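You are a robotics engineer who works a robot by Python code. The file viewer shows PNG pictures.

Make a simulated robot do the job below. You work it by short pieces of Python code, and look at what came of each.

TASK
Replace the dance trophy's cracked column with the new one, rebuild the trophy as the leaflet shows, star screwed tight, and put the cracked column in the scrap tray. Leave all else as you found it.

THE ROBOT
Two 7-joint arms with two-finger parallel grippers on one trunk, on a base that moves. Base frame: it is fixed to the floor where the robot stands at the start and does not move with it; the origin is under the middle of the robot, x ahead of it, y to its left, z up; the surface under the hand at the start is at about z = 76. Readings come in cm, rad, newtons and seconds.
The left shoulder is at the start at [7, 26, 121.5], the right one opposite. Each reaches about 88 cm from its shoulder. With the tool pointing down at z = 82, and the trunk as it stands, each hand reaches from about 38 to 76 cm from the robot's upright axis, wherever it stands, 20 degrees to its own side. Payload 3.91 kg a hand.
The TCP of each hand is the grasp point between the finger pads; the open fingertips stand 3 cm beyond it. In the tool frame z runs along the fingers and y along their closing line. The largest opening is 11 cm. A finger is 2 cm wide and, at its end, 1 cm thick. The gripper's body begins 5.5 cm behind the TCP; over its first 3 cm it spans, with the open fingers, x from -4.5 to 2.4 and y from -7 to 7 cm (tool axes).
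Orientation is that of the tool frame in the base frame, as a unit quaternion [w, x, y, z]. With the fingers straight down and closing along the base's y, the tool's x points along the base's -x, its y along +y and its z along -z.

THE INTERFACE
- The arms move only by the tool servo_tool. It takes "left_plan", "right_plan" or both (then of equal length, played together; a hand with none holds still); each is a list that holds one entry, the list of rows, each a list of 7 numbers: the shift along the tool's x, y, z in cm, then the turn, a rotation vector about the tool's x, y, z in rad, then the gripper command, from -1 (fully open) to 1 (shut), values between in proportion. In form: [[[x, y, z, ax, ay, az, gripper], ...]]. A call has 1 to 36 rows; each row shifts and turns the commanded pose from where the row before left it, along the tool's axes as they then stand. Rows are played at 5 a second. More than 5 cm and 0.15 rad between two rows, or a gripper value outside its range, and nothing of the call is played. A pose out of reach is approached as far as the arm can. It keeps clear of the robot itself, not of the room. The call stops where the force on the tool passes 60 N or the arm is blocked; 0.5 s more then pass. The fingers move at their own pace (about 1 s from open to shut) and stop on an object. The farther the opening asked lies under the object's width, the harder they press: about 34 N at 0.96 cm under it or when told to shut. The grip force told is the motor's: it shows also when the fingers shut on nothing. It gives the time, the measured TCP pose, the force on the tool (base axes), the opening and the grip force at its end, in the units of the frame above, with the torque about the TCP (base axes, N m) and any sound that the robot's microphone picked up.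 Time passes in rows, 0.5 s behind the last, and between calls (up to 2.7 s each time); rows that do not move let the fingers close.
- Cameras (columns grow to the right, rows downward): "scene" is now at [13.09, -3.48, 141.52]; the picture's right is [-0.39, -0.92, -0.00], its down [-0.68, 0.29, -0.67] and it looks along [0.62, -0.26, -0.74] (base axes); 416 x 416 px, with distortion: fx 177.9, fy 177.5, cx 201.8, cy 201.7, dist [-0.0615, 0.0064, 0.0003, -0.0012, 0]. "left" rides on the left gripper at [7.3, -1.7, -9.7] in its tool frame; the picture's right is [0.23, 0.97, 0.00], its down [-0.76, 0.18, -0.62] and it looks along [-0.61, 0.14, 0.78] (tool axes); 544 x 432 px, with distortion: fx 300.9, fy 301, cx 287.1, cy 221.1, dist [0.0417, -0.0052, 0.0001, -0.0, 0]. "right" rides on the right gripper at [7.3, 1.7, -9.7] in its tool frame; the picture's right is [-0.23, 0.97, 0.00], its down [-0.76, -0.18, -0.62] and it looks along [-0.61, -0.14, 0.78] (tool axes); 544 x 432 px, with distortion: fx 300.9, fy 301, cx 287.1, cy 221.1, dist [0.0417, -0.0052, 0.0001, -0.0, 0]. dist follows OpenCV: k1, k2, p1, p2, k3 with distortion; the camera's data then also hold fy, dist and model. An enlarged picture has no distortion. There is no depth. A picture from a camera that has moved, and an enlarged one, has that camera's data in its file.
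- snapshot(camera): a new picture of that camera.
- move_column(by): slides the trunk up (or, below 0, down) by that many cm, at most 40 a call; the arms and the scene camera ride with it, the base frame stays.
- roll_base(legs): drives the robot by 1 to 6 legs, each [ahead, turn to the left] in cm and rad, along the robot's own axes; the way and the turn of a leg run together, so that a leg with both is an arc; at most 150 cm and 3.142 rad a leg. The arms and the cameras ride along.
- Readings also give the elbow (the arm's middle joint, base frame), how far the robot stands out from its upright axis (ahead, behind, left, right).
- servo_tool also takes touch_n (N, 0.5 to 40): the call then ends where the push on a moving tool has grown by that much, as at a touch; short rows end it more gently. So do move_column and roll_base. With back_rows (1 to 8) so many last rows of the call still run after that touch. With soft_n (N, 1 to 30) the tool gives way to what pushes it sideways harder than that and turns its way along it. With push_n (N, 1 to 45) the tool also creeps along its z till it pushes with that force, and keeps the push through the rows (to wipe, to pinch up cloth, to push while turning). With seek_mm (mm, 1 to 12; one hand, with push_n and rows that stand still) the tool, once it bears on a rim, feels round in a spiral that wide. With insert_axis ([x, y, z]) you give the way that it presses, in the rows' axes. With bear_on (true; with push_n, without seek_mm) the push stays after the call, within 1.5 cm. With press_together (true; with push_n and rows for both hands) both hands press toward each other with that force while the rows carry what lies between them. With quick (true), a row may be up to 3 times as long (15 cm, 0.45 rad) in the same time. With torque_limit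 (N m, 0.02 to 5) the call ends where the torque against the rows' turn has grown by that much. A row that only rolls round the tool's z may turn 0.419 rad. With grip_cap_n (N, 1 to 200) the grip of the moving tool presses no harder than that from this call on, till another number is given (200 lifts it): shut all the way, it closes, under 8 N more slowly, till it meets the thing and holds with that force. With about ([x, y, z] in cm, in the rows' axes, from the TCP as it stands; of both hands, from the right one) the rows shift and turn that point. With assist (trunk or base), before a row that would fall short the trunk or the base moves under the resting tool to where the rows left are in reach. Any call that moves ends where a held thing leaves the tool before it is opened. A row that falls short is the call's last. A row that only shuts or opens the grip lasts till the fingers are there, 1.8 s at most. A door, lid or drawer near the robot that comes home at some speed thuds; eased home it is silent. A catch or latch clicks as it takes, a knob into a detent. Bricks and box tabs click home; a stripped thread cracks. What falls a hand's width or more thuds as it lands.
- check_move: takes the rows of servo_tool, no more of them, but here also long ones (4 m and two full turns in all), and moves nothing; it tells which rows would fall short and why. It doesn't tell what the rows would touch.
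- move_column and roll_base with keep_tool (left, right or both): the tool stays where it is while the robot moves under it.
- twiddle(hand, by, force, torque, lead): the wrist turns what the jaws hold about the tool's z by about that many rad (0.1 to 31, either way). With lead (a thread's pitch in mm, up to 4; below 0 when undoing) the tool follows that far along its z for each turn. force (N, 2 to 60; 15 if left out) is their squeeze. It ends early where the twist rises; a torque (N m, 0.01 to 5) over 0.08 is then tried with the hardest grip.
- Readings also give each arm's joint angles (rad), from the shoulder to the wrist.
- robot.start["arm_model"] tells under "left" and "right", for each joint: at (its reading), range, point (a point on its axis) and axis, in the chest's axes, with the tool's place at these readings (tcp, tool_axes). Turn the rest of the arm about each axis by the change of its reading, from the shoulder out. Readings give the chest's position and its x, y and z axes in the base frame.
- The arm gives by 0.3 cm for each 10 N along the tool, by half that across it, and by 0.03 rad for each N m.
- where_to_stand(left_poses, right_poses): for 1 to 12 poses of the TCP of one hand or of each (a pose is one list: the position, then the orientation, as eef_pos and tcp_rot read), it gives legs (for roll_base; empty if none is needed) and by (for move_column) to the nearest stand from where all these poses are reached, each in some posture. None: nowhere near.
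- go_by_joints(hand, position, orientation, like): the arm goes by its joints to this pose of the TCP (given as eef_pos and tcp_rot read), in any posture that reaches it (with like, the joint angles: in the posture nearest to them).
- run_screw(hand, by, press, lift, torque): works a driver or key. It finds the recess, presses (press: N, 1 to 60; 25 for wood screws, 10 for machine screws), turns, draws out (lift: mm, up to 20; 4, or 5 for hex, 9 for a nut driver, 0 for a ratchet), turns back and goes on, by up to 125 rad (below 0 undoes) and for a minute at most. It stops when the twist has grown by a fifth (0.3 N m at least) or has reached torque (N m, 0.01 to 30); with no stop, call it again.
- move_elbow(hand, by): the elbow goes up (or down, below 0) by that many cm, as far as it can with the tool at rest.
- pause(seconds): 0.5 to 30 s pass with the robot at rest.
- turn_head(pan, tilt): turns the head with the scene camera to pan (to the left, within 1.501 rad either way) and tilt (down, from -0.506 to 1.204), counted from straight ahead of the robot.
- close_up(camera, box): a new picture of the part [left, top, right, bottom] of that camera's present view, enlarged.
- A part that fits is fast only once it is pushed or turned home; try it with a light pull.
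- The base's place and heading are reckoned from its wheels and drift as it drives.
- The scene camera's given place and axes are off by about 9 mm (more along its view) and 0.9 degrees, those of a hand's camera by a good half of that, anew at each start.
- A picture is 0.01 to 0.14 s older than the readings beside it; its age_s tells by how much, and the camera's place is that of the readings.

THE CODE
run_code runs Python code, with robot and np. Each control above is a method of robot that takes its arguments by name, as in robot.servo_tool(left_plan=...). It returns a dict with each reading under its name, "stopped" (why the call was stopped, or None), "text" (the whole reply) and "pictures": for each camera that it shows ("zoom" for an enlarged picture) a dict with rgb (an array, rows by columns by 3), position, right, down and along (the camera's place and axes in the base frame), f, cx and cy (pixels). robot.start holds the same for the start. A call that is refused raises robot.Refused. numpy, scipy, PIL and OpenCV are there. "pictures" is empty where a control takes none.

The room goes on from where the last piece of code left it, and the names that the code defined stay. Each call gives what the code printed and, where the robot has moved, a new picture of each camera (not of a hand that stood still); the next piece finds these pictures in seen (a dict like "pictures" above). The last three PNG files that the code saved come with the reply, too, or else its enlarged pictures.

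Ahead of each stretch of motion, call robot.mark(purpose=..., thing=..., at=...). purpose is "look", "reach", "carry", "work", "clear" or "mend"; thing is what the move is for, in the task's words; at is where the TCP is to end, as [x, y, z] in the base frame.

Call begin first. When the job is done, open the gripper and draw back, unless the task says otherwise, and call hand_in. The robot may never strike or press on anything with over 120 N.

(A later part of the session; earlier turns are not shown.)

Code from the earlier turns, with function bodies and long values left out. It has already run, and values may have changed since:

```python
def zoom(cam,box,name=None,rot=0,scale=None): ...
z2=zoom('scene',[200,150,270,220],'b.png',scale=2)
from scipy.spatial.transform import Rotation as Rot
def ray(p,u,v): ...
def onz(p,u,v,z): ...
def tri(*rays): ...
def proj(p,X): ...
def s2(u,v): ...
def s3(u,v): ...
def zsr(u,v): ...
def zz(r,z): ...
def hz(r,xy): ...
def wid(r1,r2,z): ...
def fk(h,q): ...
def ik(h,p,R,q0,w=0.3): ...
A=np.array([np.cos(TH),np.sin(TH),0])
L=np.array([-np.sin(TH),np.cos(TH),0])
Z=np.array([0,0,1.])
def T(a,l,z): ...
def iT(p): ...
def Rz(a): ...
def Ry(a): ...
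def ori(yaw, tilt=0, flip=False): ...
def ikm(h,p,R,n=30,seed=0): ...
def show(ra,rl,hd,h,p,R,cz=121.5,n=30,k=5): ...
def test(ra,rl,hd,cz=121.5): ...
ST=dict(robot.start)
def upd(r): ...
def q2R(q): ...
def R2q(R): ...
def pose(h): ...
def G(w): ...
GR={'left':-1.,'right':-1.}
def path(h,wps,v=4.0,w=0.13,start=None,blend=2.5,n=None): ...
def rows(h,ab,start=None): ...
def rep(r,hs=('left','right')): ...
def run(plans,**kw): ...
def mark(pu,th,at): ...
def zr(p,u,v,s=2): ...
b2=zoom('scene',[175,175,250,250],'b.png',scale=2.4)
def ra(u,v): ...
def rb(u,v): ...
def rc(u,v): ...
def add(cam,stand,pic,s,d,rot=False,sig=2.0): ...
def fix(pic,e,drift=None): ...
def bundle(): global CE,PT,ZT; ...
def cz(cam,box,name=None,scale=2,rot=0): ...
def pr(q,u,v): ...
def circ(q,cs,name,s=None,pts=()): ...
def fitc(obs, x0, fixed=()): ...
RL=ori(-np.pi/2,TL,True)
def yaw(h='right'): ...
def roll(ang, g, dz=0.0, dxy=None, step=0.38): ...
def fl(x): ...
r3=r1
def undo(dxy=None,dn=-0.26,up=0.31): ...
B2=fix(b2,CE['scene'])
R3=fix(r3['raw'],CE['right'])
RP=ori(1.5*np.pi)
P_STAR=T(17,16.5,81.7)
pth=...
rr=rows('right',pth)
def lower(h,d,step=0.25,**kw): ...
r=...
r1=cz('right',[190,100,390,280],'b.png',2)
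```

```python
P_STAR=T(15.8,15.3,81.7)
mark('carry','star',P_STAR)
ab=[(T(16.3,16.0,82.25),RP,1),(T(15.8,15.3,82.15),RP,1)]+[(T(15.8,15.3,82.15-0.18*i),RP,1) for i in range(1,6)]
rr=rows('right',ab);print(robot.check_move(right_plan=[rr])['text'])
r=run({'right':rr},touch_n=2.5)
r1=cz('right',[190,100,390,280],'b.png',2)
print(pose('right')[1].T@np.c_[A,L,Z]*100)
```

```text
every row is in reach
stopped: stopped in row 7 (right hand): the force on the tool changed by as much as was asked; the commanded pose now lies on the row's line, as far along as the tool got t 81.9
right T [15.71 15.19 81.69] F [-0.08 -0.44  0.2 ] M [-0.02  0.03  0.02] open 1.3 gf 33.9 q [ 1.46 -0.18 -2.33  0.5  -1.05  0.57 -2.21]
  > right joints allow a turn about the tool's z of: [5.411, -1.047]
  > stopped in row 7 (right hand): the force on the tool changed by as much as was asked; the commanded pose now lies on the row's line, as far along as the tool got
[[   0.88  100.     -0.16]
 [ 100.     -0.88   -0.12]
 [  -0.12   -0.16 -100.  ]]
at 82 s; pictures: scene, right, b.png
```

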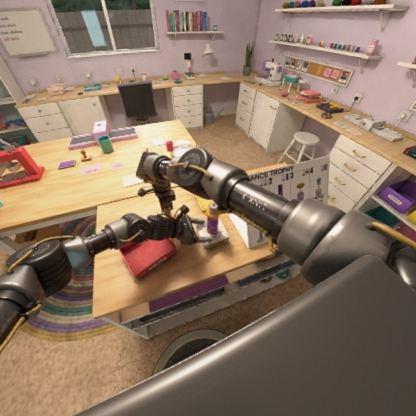

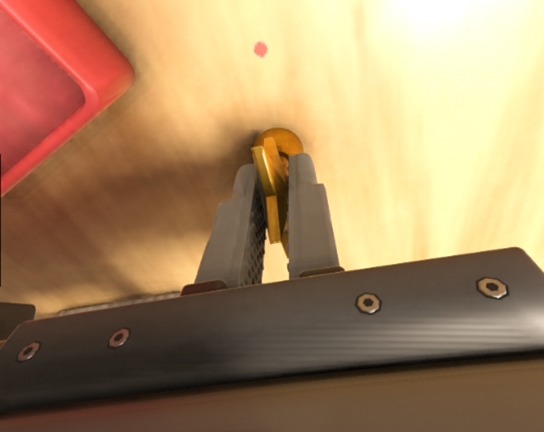

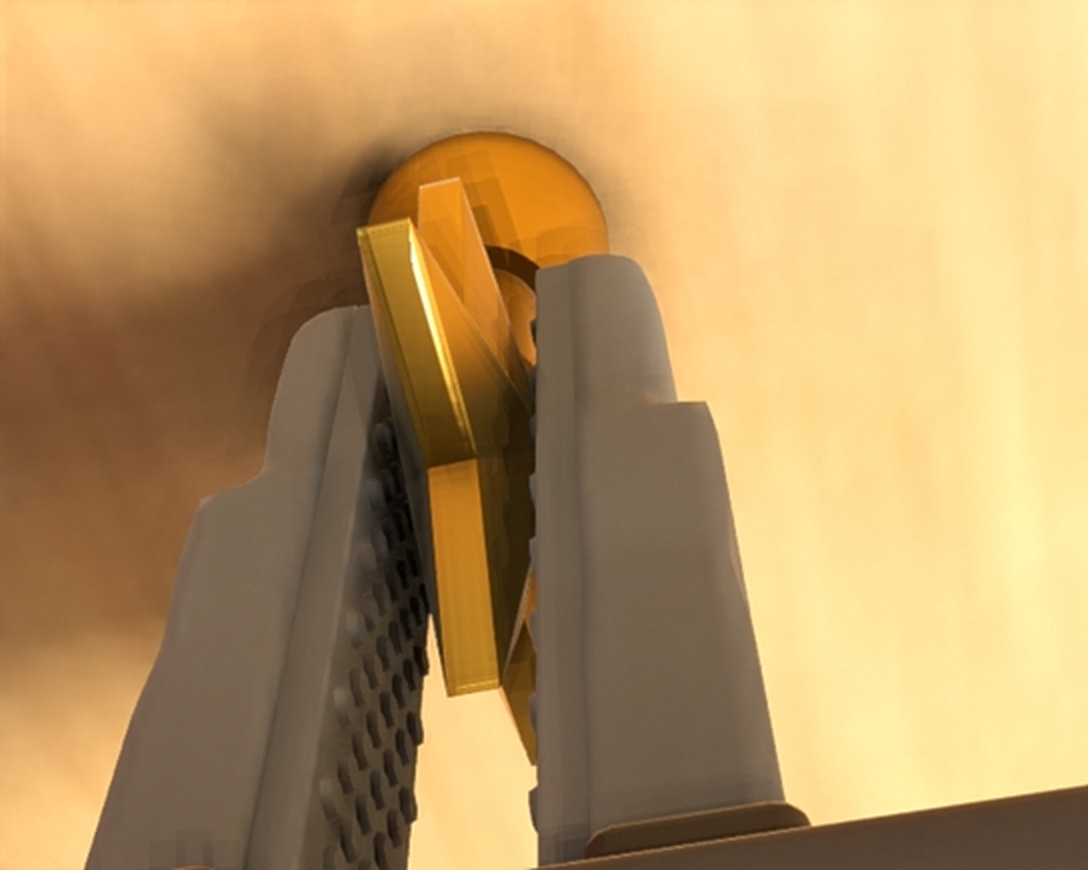

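```python
P_STAR=pose('right')[0];r_starput=r1
mark('clear','star',P_STAR+8*Z)
r=run({'right':[[0,0,0,0,0,0,G(3.5)]]})
mark('reach','riser',T(0,0,95.6))
pth=path('right',[(P_STAR+7*Z,RP,G(5.2),2.5),(T(13,10,100),RP,None),(T(0,0,101),RP,None),(T(0.02,0,95.6),RP,None,2)],blend=2)
rr=rows('right',pth);c=robot.check_move(right_plan=[rr])['text'];print(len(rr),c)
if 'every' in c: r=run({'right':rr})
s1=cz('scene',[165,175,235,245],'a.png',2.2)
r1=cz('right',[190,90,390,270],'b.png',2)
circ(r1,[(0,0,94.5,1.75),(0,0,91.65,2.65),(0,0,95.6,.3)],'b.png')
```

```text
stopped: None t 82.6
right T [15.82 15.27 81.82] F [-0.89  0.88 -0.3 ] M [-0.02 -0.01  0.  ] open 3.5 gf 0.0 q [ 1.46 -0.18 -2.34  0.49 -1.05  0.57 -2.21]
  > right joints allow a turn about the tool's z of: [5.411, -1.047]
15 every row is in reach
stopped: None t 86.0
right T [ 0.08 -0.15 95.51] F [-0.24  0.45  0.4 ] M [-0.02 -0.02 -0.02] open 5.21 gf 0.0 q [ 1.89  0.57 -2.07  1.92 -1.18  0.14 -1.77]
  > right joints allow a turn about the tool's z of: [4.712, -1.222]
at 86 s; pictures: scene, right, a.png, b.png
```

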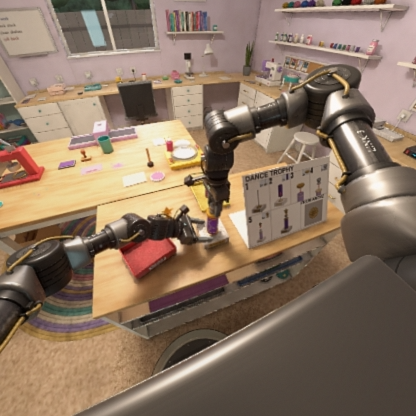

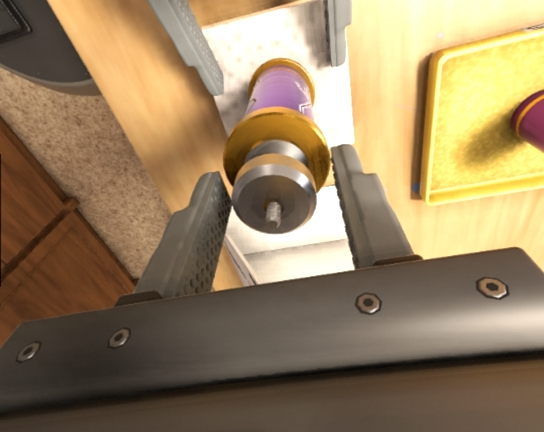

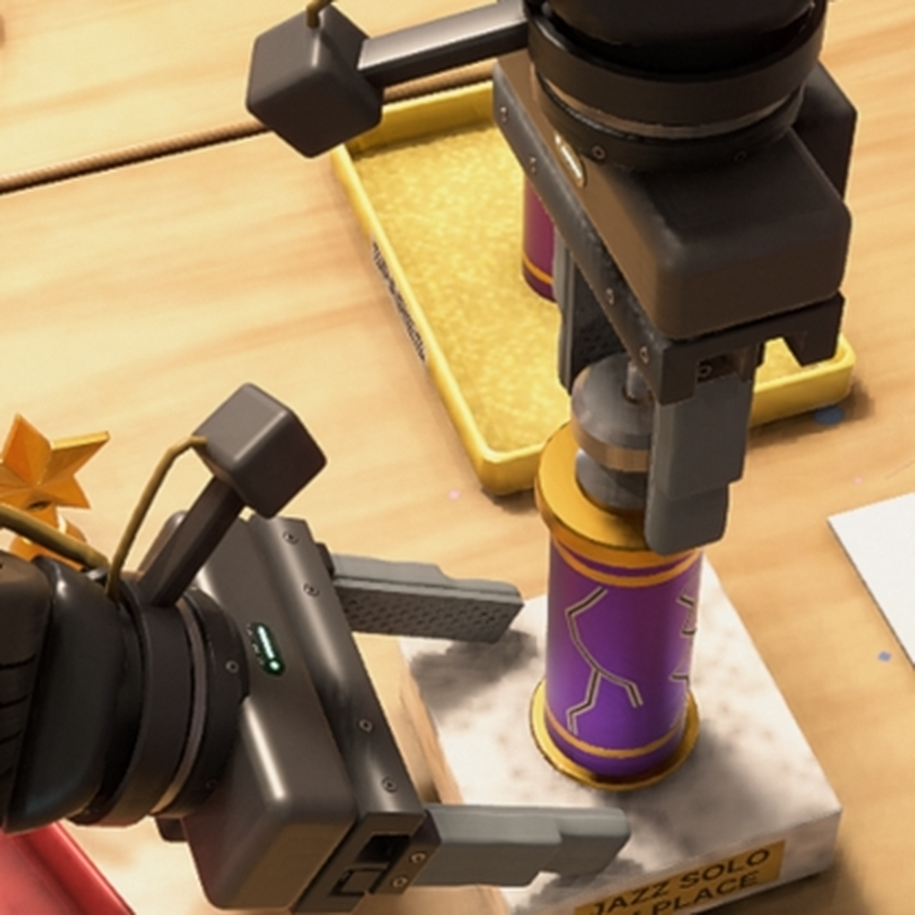

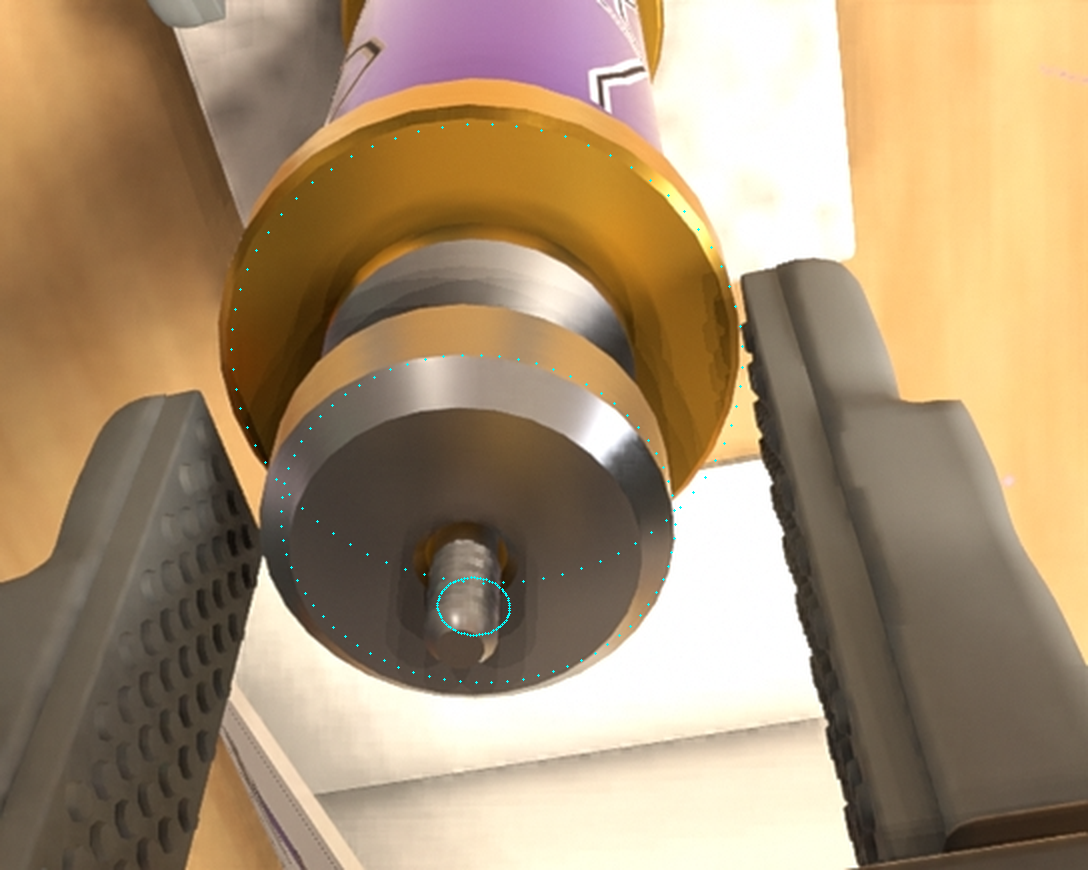

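```python
BOX=[190,90,390,270]
mark('carry','riser',T(16,9,79.75))
r=run({'right':[[0,0,0,0,0,0,1.0]]},grip_cap_n=18)
RIS_ON=pose('right');r_rison=cz('right',BOX,'a.png',2)
P_RIS=T(16,9,79.75)
p0=RIS_ON[0]
pth=path('right',[(p0+3*Z,None,None,1.0),(p0+7.5*Z,None,None,2.5),(T(15,8,102),RP,None),(P_RIS+6*Z,RP,None),(P_RIS+0.7*Z,RP,None,2)],blend=2)
rr=rows('right',pth);c=robot.check_move(right_plan=[rr])['text'];print(len(rr),c)
for p,R,g in pth[:12]: print(iT(p))
```

```text
stopped: None t 87.3
right T [ 0.03 -0.12 95.52] F [ 0.49  0.46 -0.5 ] M [-0.    0.05  0.  ] open 3.5 gf 15.8 q [ 1.89  0.57 -2.07  1.93 -1.18  0.13 -1.77]
  > right joints allow a turn about the tool's z of: [4.712, -1.222]
18 every row is in reach
[ 0.03 -0.12 95.78]
[ 0.03 -0.12 96.54]
[ 0.03 -0.12 97.54]
[ 0.03 -0.12 98.85]
[  0.06  -0.11 100.94]
[  1.23   0.53 102.51]
[  4.12   2.1  102.74]
[  7.6    3.99 102.5 ]
[ 10.91   5.78 102.28]
[ 13.84   7.39 101.41]
[15.18  8.19 98.7 ]
[15.45  8.45 94.77]
at 87 s; pictures: scene, right, a.png
```

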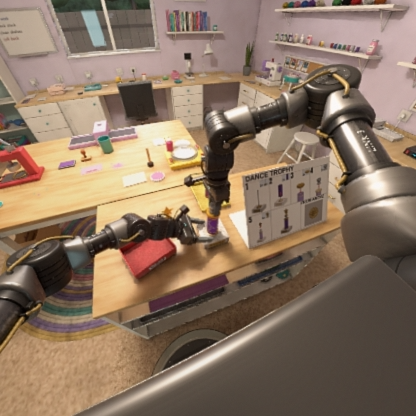

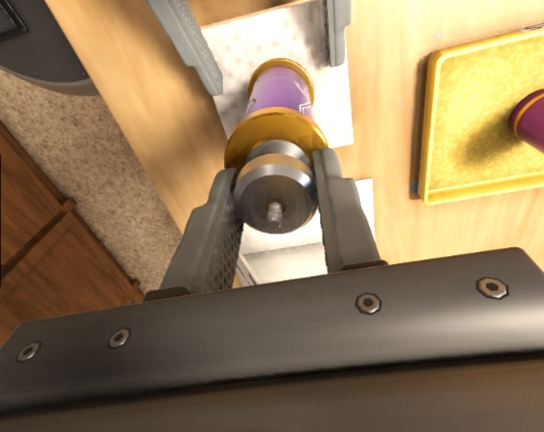

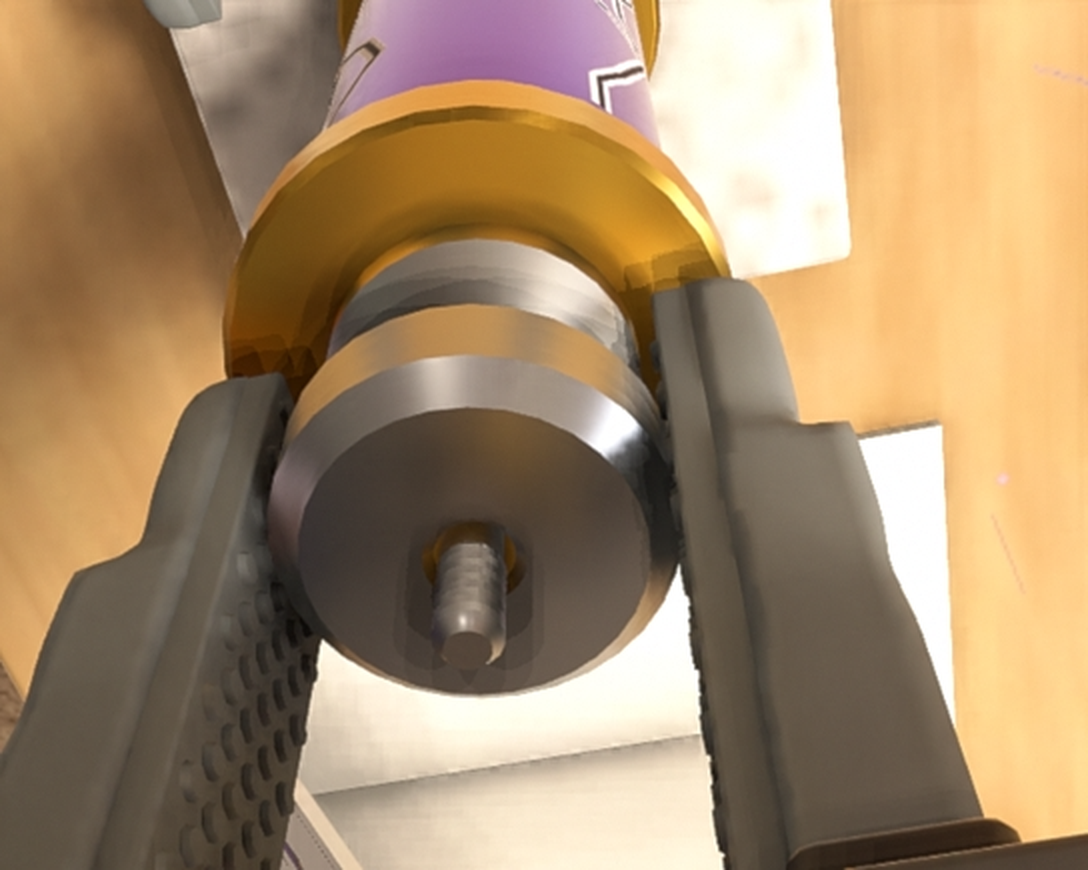

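```python
P_RIS=T(16,9.3,79.7)
pth=path('right',[(p0+3*Z,None,None,1.2),(p0+8*Z,None,None,2.5),(T(15,8.3,102),RP,None),(P_RIS+6*Z,RP,None),(P_RIS+0.7*Z,RP,None,2)],blend=2)
rr=rows('right',pth)
r=run({'right':rr})
if not r['stopped']: r=lower('right',1.2,0.2,touch_n=2.5)
r_risput=cz('right',BOX,'a.png',2)
```

```text
stopped: None t 91.3
right T [16.01  9.29 80.17] F [-0.06  1.24 -0.2 ] M [ 0.   -0.01  0.  ] open 3.5 gf 16.5 q [ 1.47 -0.01 -2.28  0.66 -1.01  0.48 -2.23]
  > right joints allow a turn about the tool's z of: [5.585, -1.047]
stopped: stopped in row 5 (right hand): the force on the tool changed by as much as was asked; the commanded pose now lies on the row's line, as far along as the tool got t 92.8
right T [16.02  9.2  79.67] F [ 0.63 -0.02 -0.4 ] M [0.02 0.01 0.04] open 3.5 gf 15.9 q [ 1.46 -0.02 -2.29  0.64 -1.    0.48 -2.24]
  > right joints allow a turn about the tool's z of: [5.585, -1.047]
  > stopped in row 5 (right hand): the force on the tool changed by as much as was asked; the commanded pose now lies on the row's line, as far along as the tool got
at 93 s; pictures: scene, right, a.png
```

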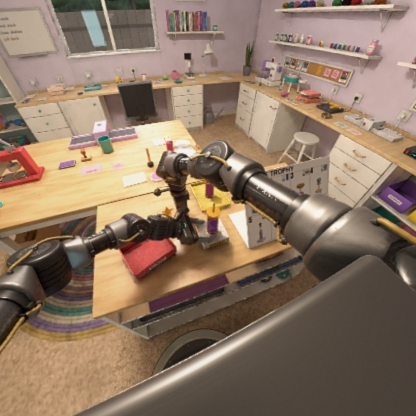

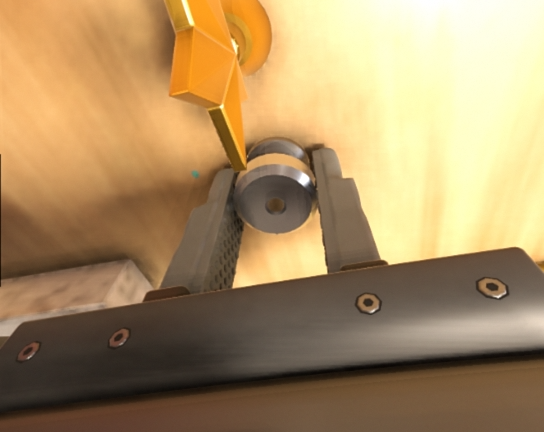

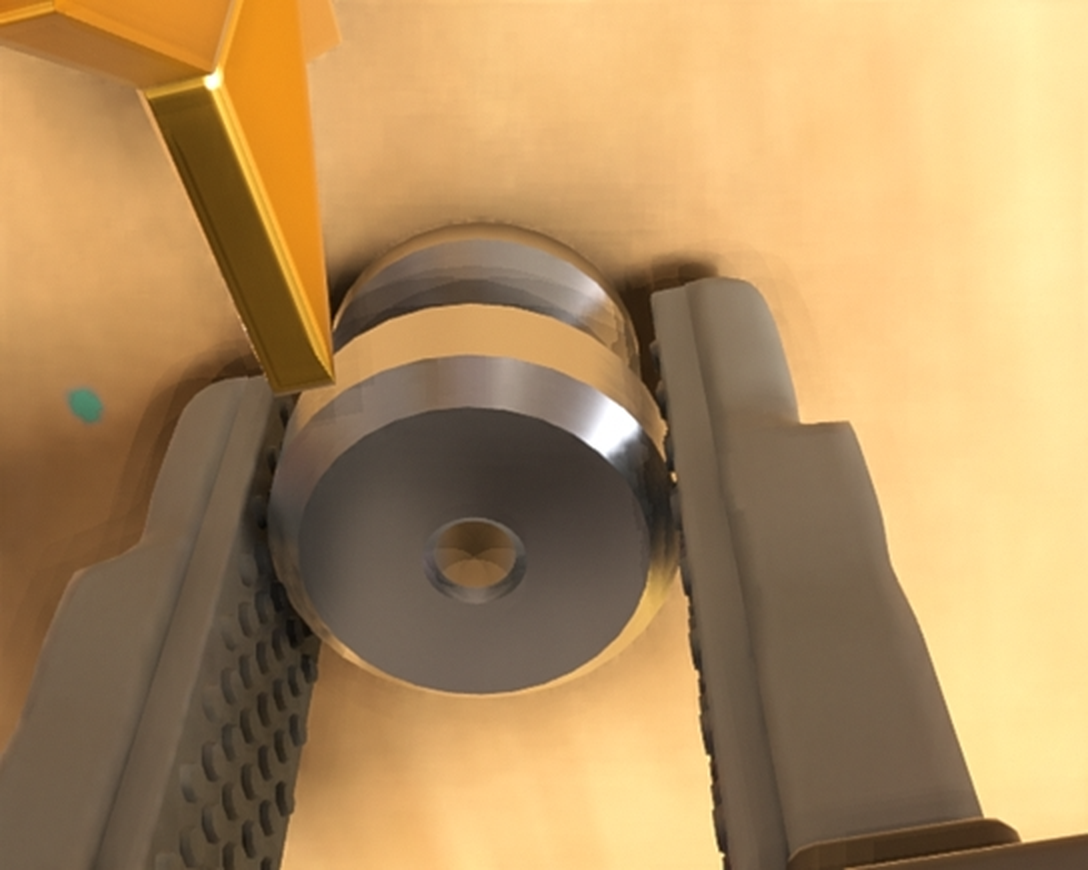

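```python
P_RIS=pose('right')[0]
mark('clear','riser',P_RIS+8*Z)
r=run({'right':[[0,0,0,0,0,0,G(5.2)]]})
mark('reach','cap',T(0,0,93.65))
pth=path('right',[(P_RIS+8*Z,RP,G(6.8),3),(T(13,6,100.5),RP,None),(T(0,0,101),RP,None),(T(0.02,0,93.65),RP,None,2.2)],blend=2)
rr=rows('right',pth);c=robot.check_move(right_plan=[rr])['text'];print(len(rr),c)
if 'every' in c: r=run({'right':rr})
s1=cz('scene',[165,175,235,245],'a.png',2.2)
r1=cz('right',[180,90,380,290],'b.png',2)
circ(r1,[(0,0,91.65,2.65),(0,0,90.85,2.65),(0,0,96.2,.2)],'b.png')
```

```text
stopped: None t 93.3
right T [15.99  9.22 79.69] F [0.12 0.98 0.4 ] M [ 0.01 -0.03 -0.02] open 5.26 gf 0.0 q [ 1.46 -0.02 -2.29  0.65 -1.    0.48 -2.23]
  > right joints allow a turn about the tool's z of: [5.585, -1.047]
16 every row is in reach
stopped: None t 96.9
right T [-0.02 -0.02 93.61] F [ 0.3  0.4 -0.9] M [0.04 0.   0.01] open 6.82 gf 0.1 q [ 1.84  0.56 -2.06  1.92 -1.17  0.09 -1.77]
  > right joints allow a turn about the tool's z of: [4.712, -1.222]
at 97 s; pictures: scene, right, a.png, b.png
```

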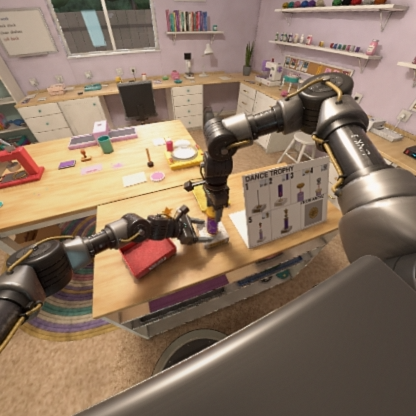

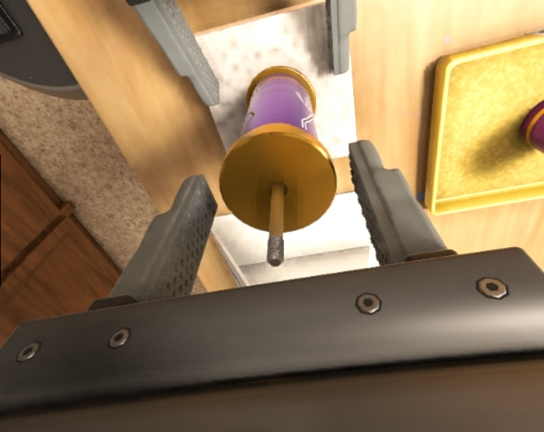

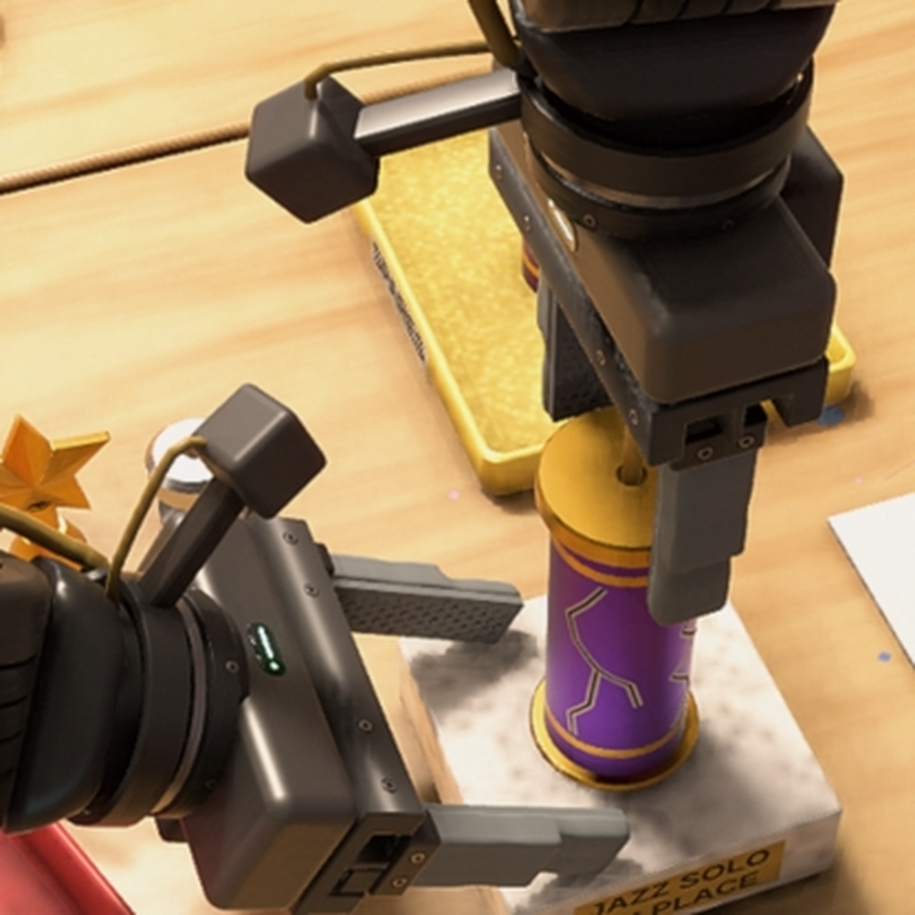

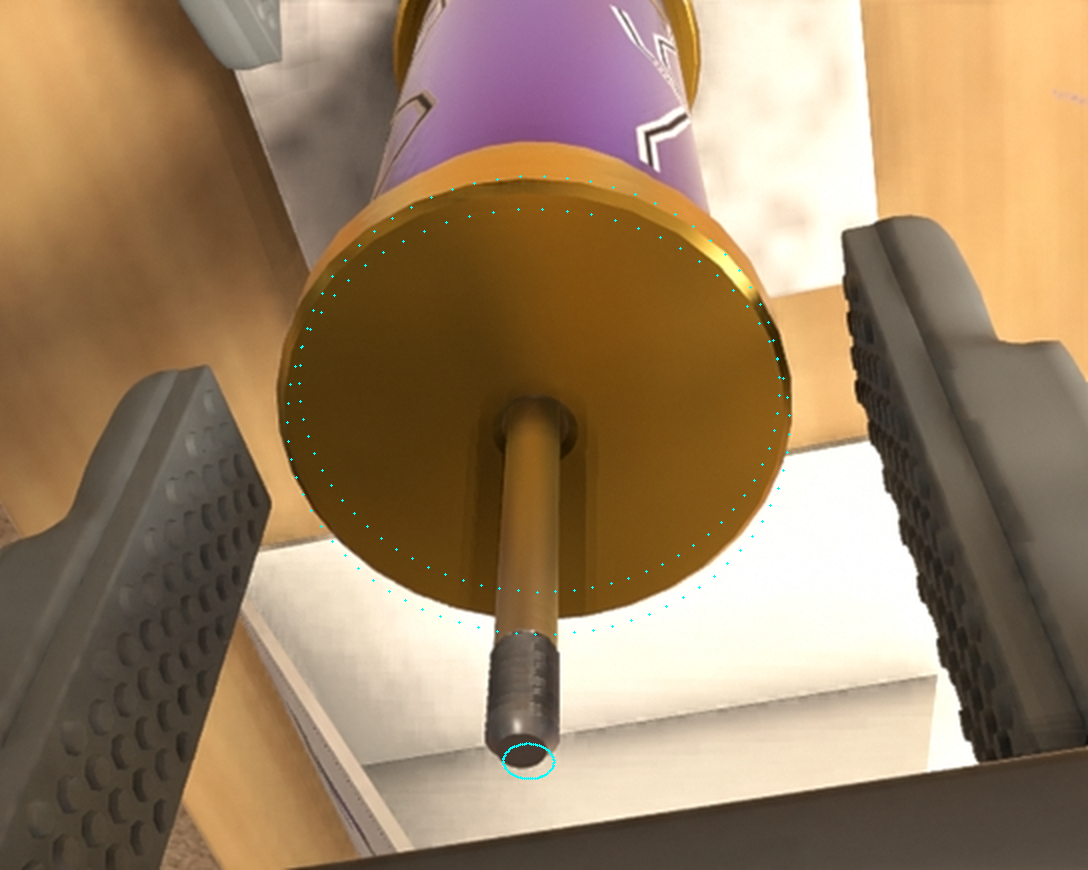

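```python
P_CAP=T(16,3.7,79.15)
mark('carry','cap',P_CAP)
r=run({'right':[[0,0,0,0,0,0,1.0]]})
CAP_ON=pose('right');r_capon=cz('right',BOX,'a.png',2)
p0=CAP_ON[0]
pth=path('right',[(p0+3*Z,None,None,1.2),(p0+9.5*Z,None,None,2.5),(T(15,3.4,101),RP,None),(P_CAP+6*Z,RP,None),(P_CAP+0.9*Z,RP,None,2)],blend=2)
rr=rows('right',pth);c=robot.check_move(right_plan=[rr])['text'];print(len(rr),c)
if 'every' in c and abs(ST['right_opening']-5.3)<.3 and np.linalg.norm(ST['right_wrist_force'])<6:
    r=run({'right':rr})
    if not r['stopped']: r=lower('right',1.4,0.2,touch_n=2.5)
r_capput=cz('right',BOX,'b.png',2)
```

```text
stopped: None t 98.3
right T [ 0.05  0.18 93.58] F [ 0.73  0.01 -0.8 ] M [-0.03  0.01  0.  ] open 5.31 gf 16.5 q [ 1.84  0.56 -2.06  1.92 -1.17  0.1  -1.77]
  > right joints allow a turn about the tool's z of: [4.712, -1.222]
18 every row is in reach
stopped: None t 102.2
right T [15.97  3.75 79.95] F [ 0.24 -0.45 -0.3 ] M [-0.02  0.   -0.02] open 5.31 gf 16.3 q [ 1.49  0.12 -2.27  0.79 -0.98  0.42 -2.26]
  > right joints allow a turn about the tool's z of: [6.109, -0.873]
stopped: stopped in row 6 (right hand): the force on the tool changed by as much as was asked; the commanded pose now lies on the row's line, as far along as the tool got t 104.0
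right T [15.99  3.74 79.24] F [-1.57 -0.69 -0.8 ] M [-0.   -0.02  0.01] open 5.31 gf 16.5 q [ 1.48  0.11 -2.28  0.76 -0.96  0.43 -2.27]
  > right joints allow a turn about the tool's z of: [6.109, -0.873]
  > stopped in row 6 (right hand): the force on the tool changed by as much as was asked; the commanded pose now lies on the row's line, as far along as the tool got
at 104 s; pictures: scene, right, a.png, b.png
```

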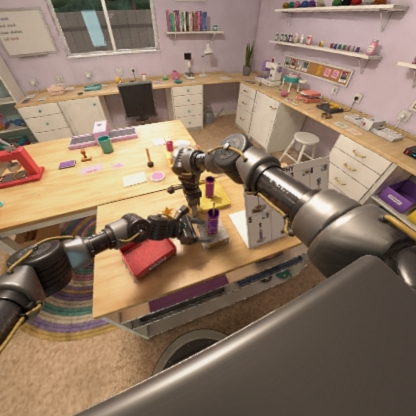

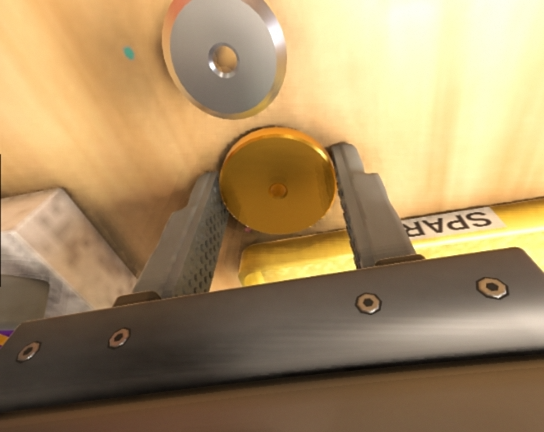

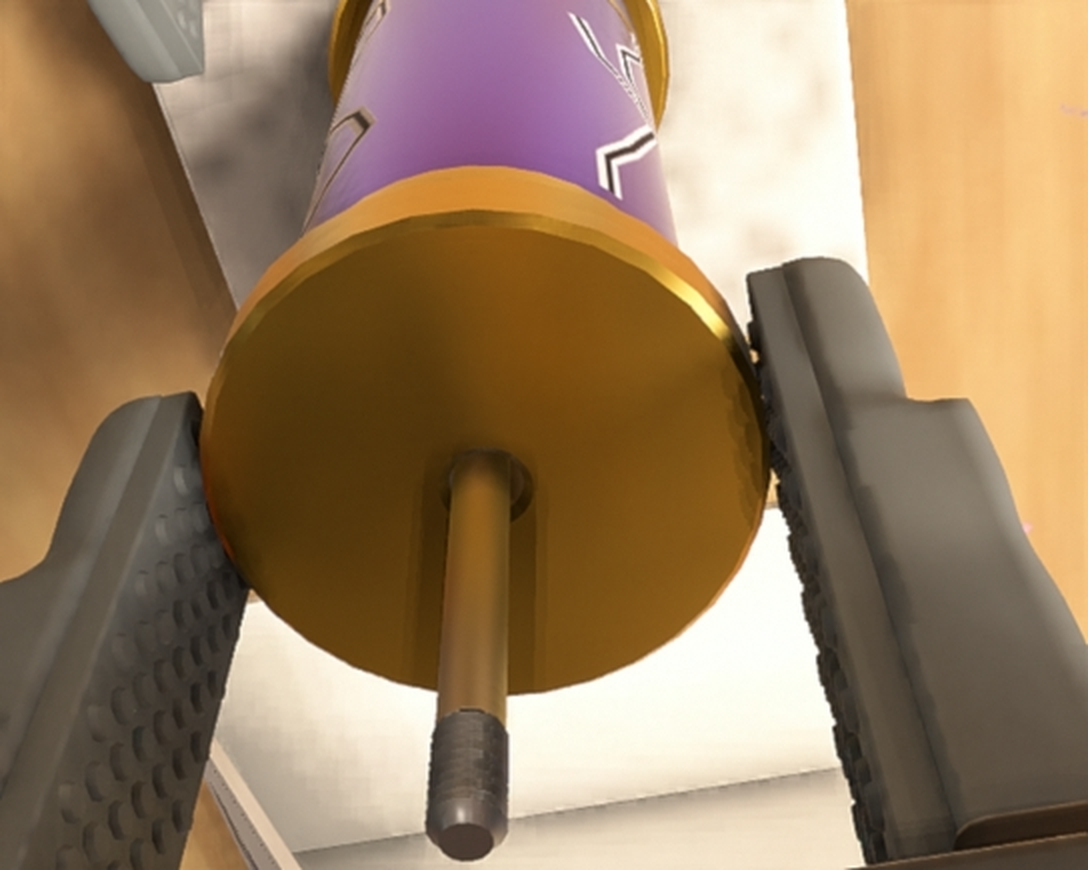

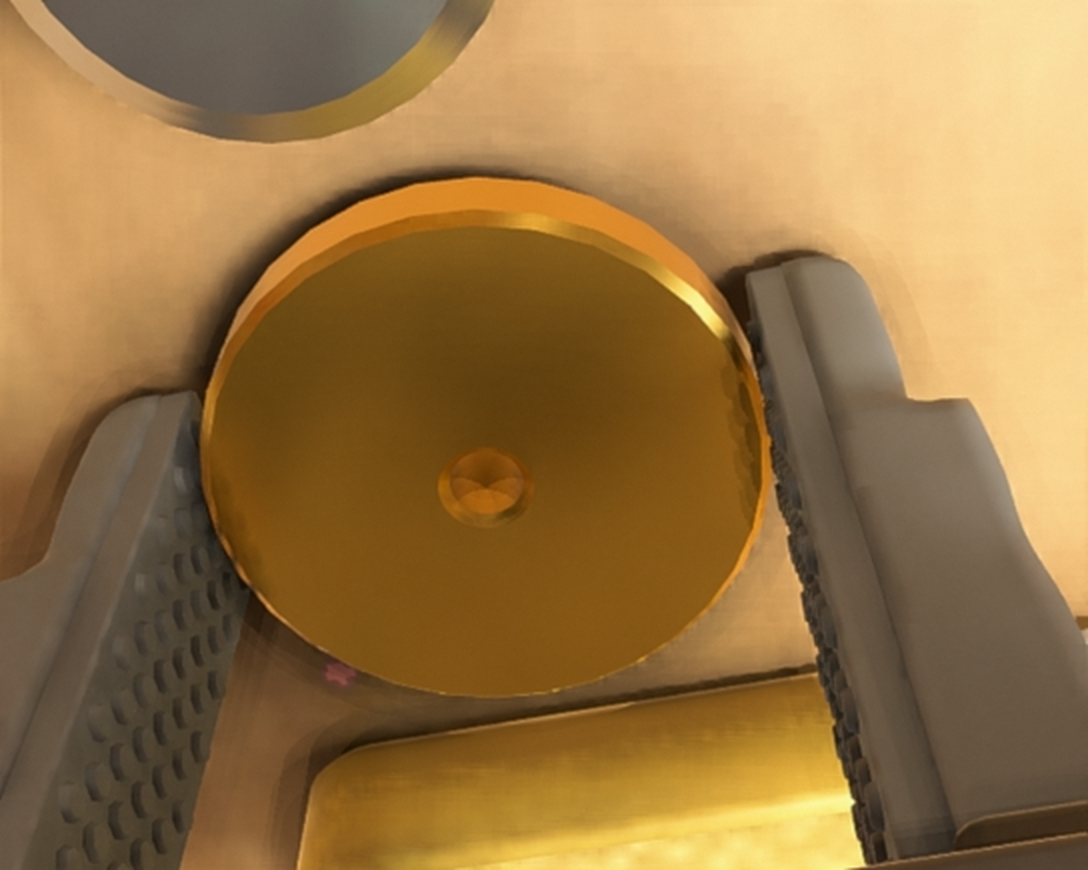

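```python
P_CAP=pose('right')[0]
Z2=fix(z2,CE['scene'],[0.22,-0.28,0.19/57.3]);Z2['s']=2
X,e=tri(pr(Z2,705,78),pr(B2,884,12));print('leaf top',iT(X),e)
TC=0.3
RC=ori(0,TC,True)
NEW=T(22.45,-8.1,87.1)
P_NEW=NEW-1.4*Z-RC[:,2]*2.0
print(iT(P_NEW))
def armpts(h,p,R,q0=None):
    C=np.array(ST['chest position']);Rb=np.array(ST['chest axes']).T
    q,e=ik(h,Rb.T@(p-C),Rb.T@R,np.array(ST[h+'_joint angles']) if q0 is None else q0,0.05)
    P=fk(h,q)[2];print(q,round(e,2),'elbow',iT(C+Rb@P[3]),'J5',iT(C+Rb@P[4]),'J6',iT(C+Rb@P[5]));return q
print(ST['chest position'],iT(ST['right_elbow']))
armpts('right',P_NEW,RC)
GR['right']=G(6.8)
pth=path('right',[(P_CAP+7*Z,RP,None,2.5),(T(16.5,2,94),ori(1.5*np.pi-.25)@np.eye(3),None),(P_NEW+6*Z-1*A,RC,None),(P_NEW+3.5*Z-0.3*A,RC,None,2)],blend=2)
GR['right']=1
rr=rows('right',pth);c=robot.check_move(right_plan=[rr])['text'];print(len(rr),c)
for p,R,g in pth: print(iT(p),iT(p+R@[7.3,1.7,-9.7]))
c=robot.check_move(right_plan=[rows('right',[(P_CAP+12*Z,RP,1),(P_NEW+5*Z,RC,1),(P_NEW,RC,1),(P_NEW+5*Z,RC,1),(T(10,-2,108),RC,1),(T(-.6,0,110),RC,1),(T(-.6,0,91),RC,1)])])['text'];print(c)
```

```text
leaf top [  2.94 -11.42 102.65] [0.005252706910157442, 0.00525270691015554]
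[21.86 -8.1  87.61]
[18.1, -2.04, 121.71] [ -4.67  -3.76 116.07]
[ 1.52  0.49 -1.85  0.97 -1.04 -0.03 -1.  ] 0.0 elbow [ -6.89 -16.87 119.09] J5 [ 14.09  -8.3  113.21] J6 [ 16.25  -8.09 105.77]
19 every row is in reach
[15.99  3.74 79.83] [17.72 11.05 89.53]
[15.99  3.74 81.68] [17.71 11.05 91.37]
[15.99  3.74 84.06] [17.7  11.04 93.76]
[16.07  3.47 86.99] [18.06 10.7  96.69]
[16.26  2.81 90.41] [ 18.93   9.81 100.11]
[16.57  1.91 93.16] [ 20.01   8.47 102.92]
[16.93  1.   93.96] [ 20.95   6.98 103.88]
[17.35  0.03 93.92] [ 21.83   5.28 104.05]
[17.75 -0.89 93.89] [ 22.58   3.62 104.21]
[18.17 -1.86 93.85] [ 23.26   1.82 104.38]
[18.56 -2.78 93.82] [ 23.8    0.09 104.52]
[18.98 -3.75 93.78] [ 24.26  -1.75 104.66]
[19.38 -4.68 93.74] [ 24.6   -3.5  104.77]
[19.8  -5.65 93.71] [ 24.84  -5.33 104.88]
[20.2  -6.57 93.67] [ 24.96  -7.05 104.95]
[20.62 -7.5  93.55] [ 25.02  -8.73 104.92]
[21.07 -8.01 92.71] [ 25.23  -9.63 104.13]
[21.44 -8.1  91.52] [ 25.55  -9.8  102.95]
[21.56 -8.1  91.11] [ 25.67  -9.8  102.53]
every row is in reach
at 104 s; pictures: scene
```

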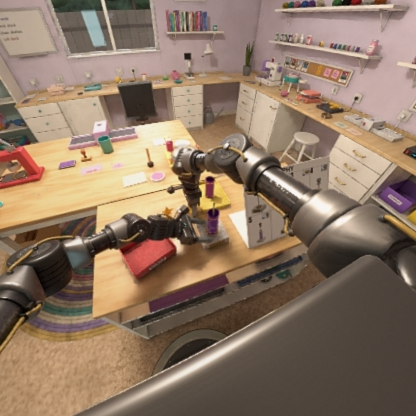

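```python
mark('clear','cap',P_CAP+7*Z)
r=run({'right':[[0,0,0,0,0,0,G(6.8)]]})
pth=path('right',[(P_CAP+7*Z,RP,None,2.5),(T(16.5,2,94),ori(1.5*np.pi-.25),None),(P_NEW+6*Z-1*A,RC,None),(P_NEW+2*Z,RC,None,2),(P_NEW,RC,None,1.3)],blend=2)
rr=rows('right',pth)
P_OLD=T(0,0.8,87.5)
pl=path('left',[(T(0,4.3,84.5),RL,None,0.5),(P_OLD,RL,G(6.6),0.6)],n=len(pth))
rl=rows('left',pl)
c=robot.check_move(right_plan=[rr],left_plan=[rl])['text'];print(len(rr),c)
mark('reach','new column and cracked column',P_NEW)
if 'every' in c: r=run({'right':rr,'left':rl})
print(iT(r['right_elbow']))
r1=cz('right',[180,90,380,290],'a.png',2)
circ(r1,[(22.45,-8.1,87.1,2.2),(22.45,-8.1,76.1,2.2)],'a.png')
l1=cz('left',[140,40,420,280],'b.png',2)
circ(l1,[(0,0,90.85,2.2),(0,0,79.85,2.65)],'b.png')
```

```text
stopped: None t 104.5
right T [15.94  3.66 79.28] F [-0.39  0.61  1.1 ] M [ 0.01 -0.01  0.  ] open 6.8 gf 0.1 q [ 1.48  0.12 -2.28  0.78 -0.96  0.42 -2.26]
  > right joints allow a turn about the tool's z of: [6.109, -0.873]
21 every row is in reach
stopped: None t 109.9
right T [21.72 -8.04 87.41] F [0.  0.  0.2] M [-0.01  0.01  0.04] open 6.8 gf 0.1 q [ 1.5   0.49 -1.79  0.96 -1.07 -0.06 -1.02]
left T [ 0.02  0.88 86.34] F [-0.18  0.26 -0.7 ] M [-0.02  0.    0.04] open 6.62 gf 0.1 q [ 1.19 -0.1  -1.68  1.16 -0.47  0.12 -2.06]
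  > left joints allow a turn about the tool's z of: [1.571, -3.491]
  > right joints allow a turn about the tool's z of: [6.283, -2.443]
[ -6.96 -17.19 118.17]
at 110 s; pictures: scene, right, left, a.png, b.png
```

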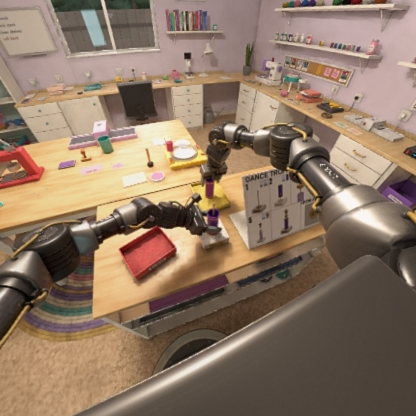

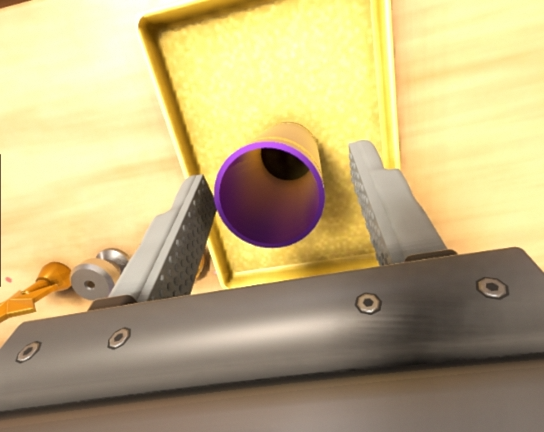

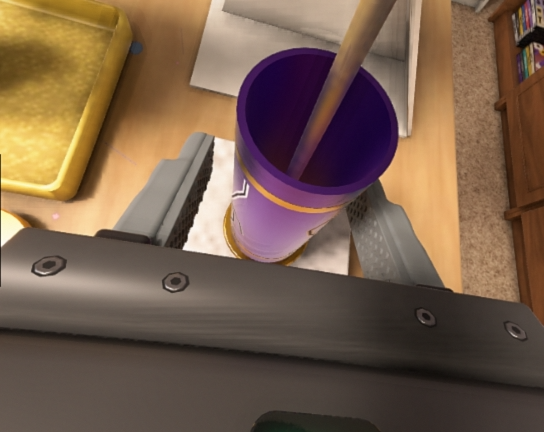

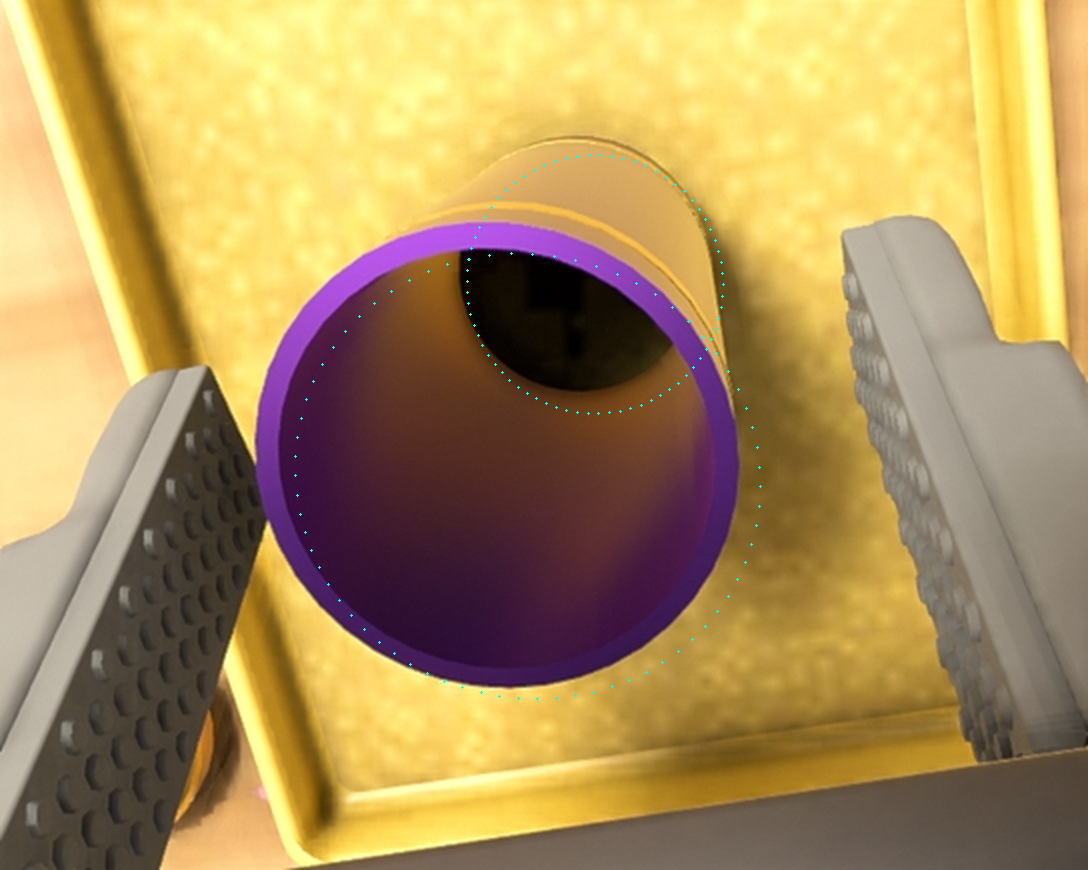

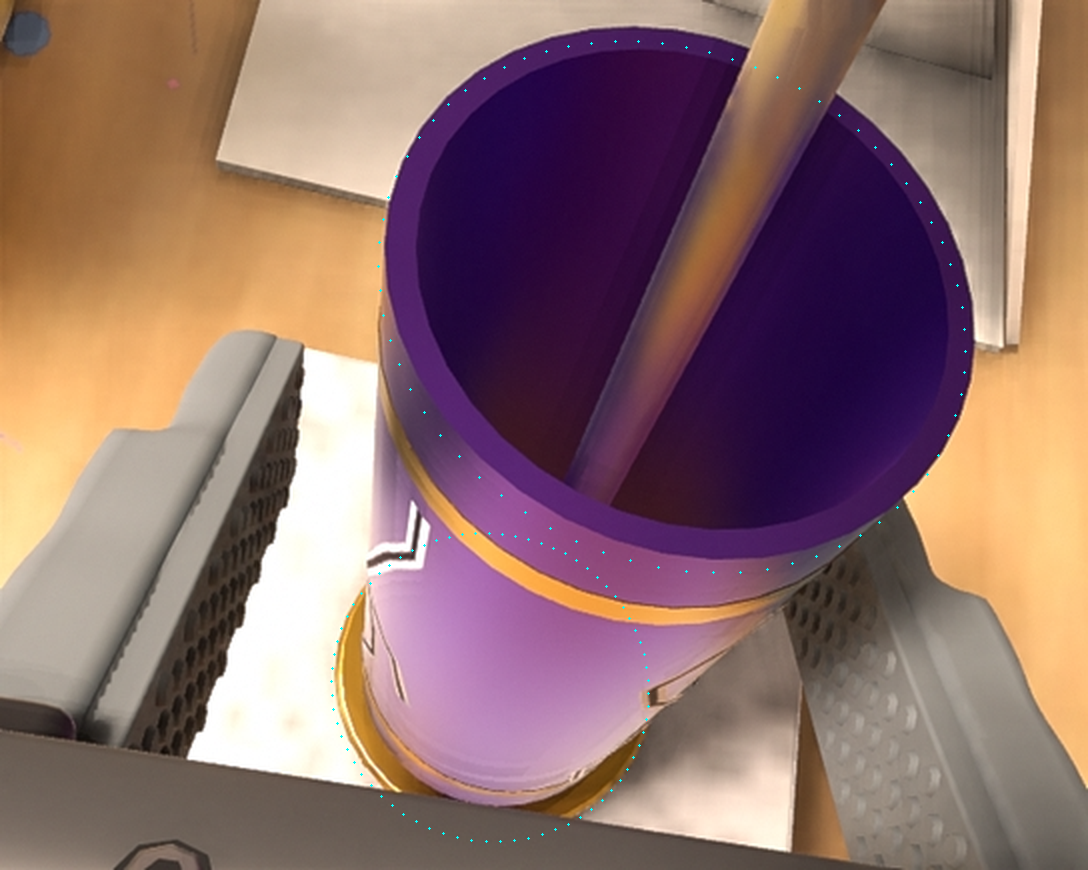

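```python
x,e=fitc([(r1,[(255,440),(280,338),(370,254),(485,222),(600,250),(700,335),(739,460),(700,590),(610,668),(505,688),(390,657),(295,568)])],[22,-8,87,2.2],fixed=(3,));print('new top',x,e);NEWT=x
print('new bottom inner',fitc([(r1,[(459,262),(470,320),(510,368),(580,391),(640,375),(672,345)])],[22,-8,76.1,2.0],fixed=(2,)))
print('old top',fitc([(l1,[(385,245),(420,125),(520,50),(630,27),(720,38),(900,160),(973,330),(930,475),(830,540),(715,558),(560,518),(440,400)])],[0,0,91,2.2],fixed=(3,)))
for h,R in (('left',RL),('right',RC)): print(h,Rot.from_matrix(pose(h)[1]@R.T).as_rotvec()@np.c_[A,L,Z]*57.3)
```

```text
new top [22.81 -7.95 87.5   2.2 ] 0.014745738167569829
new bottom inner (array([22.76, -7.87, 76.1 ,  2.05]), 0.006945930266817895)
old top (array([-0.03, -0.08, 90.91,  2.2 ]), 0.022868639721725287)
left [ 1.62  0.09 -0.16]
right [0.18 0.12 0.18]
at 110 s; pictures: none, as the robot has not moved
```

```python
pl_,Rl_=pose('left');pr_,Rr_=pose('right')
dl=Rl_.T@(1.1*Z-0.05*A);dr=Rr_.T@(0.4*A+0.13*L+0.3*Z)
mark('reach','new column and cracked column',pr_+0.4*A+0.13*L+0.3*Z)
r=run({'left':fl([[*(dl/2),0,0,0,G(6.0)],[*(dl/2),0,0,0,G(5.6)],[0,0,0,0,0,0,1]]),'right':fl([[*(dr/2),0,0,0,G(6.2)],[*(dr/2),0,0,0,G(5.6)],[0,0,0,0,0,0,1]])},grip_cap_n=13)
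r_new=cz('right',[180,90,380,290],'a.png',2)
l1=cz('left',[140,40,420,280],'b.png',2)
NEW_GRIP=pose('right')
```

```text
stopped: None t 111.8
left T [ 0.02  0.87 87.38] F [0.49 0.46 0.7 ] M [ 0.02 -0.02  0.03] open 4.61 gf 12.5 q [ 1.2  -0.09 -1.67  1.19 -0.49  0.11 -2.04]
right T [22.29 -7.99 87.66] F [0.29 0.09 0.9 ] M [ 0.    0.02 -0.04] open 4.62 gf 13.1 q [ 1.5   0.47 -1.79  0.93 -1.07 -0.04 -1.04]
  > left joints allow a turn about the tool's z of: [1.571, -3.665]
  > right joints allow a turn about the tool's z of: [6.283, -2.443]
at 112 s; pictures: scene, right, left, a.png, b.png
```

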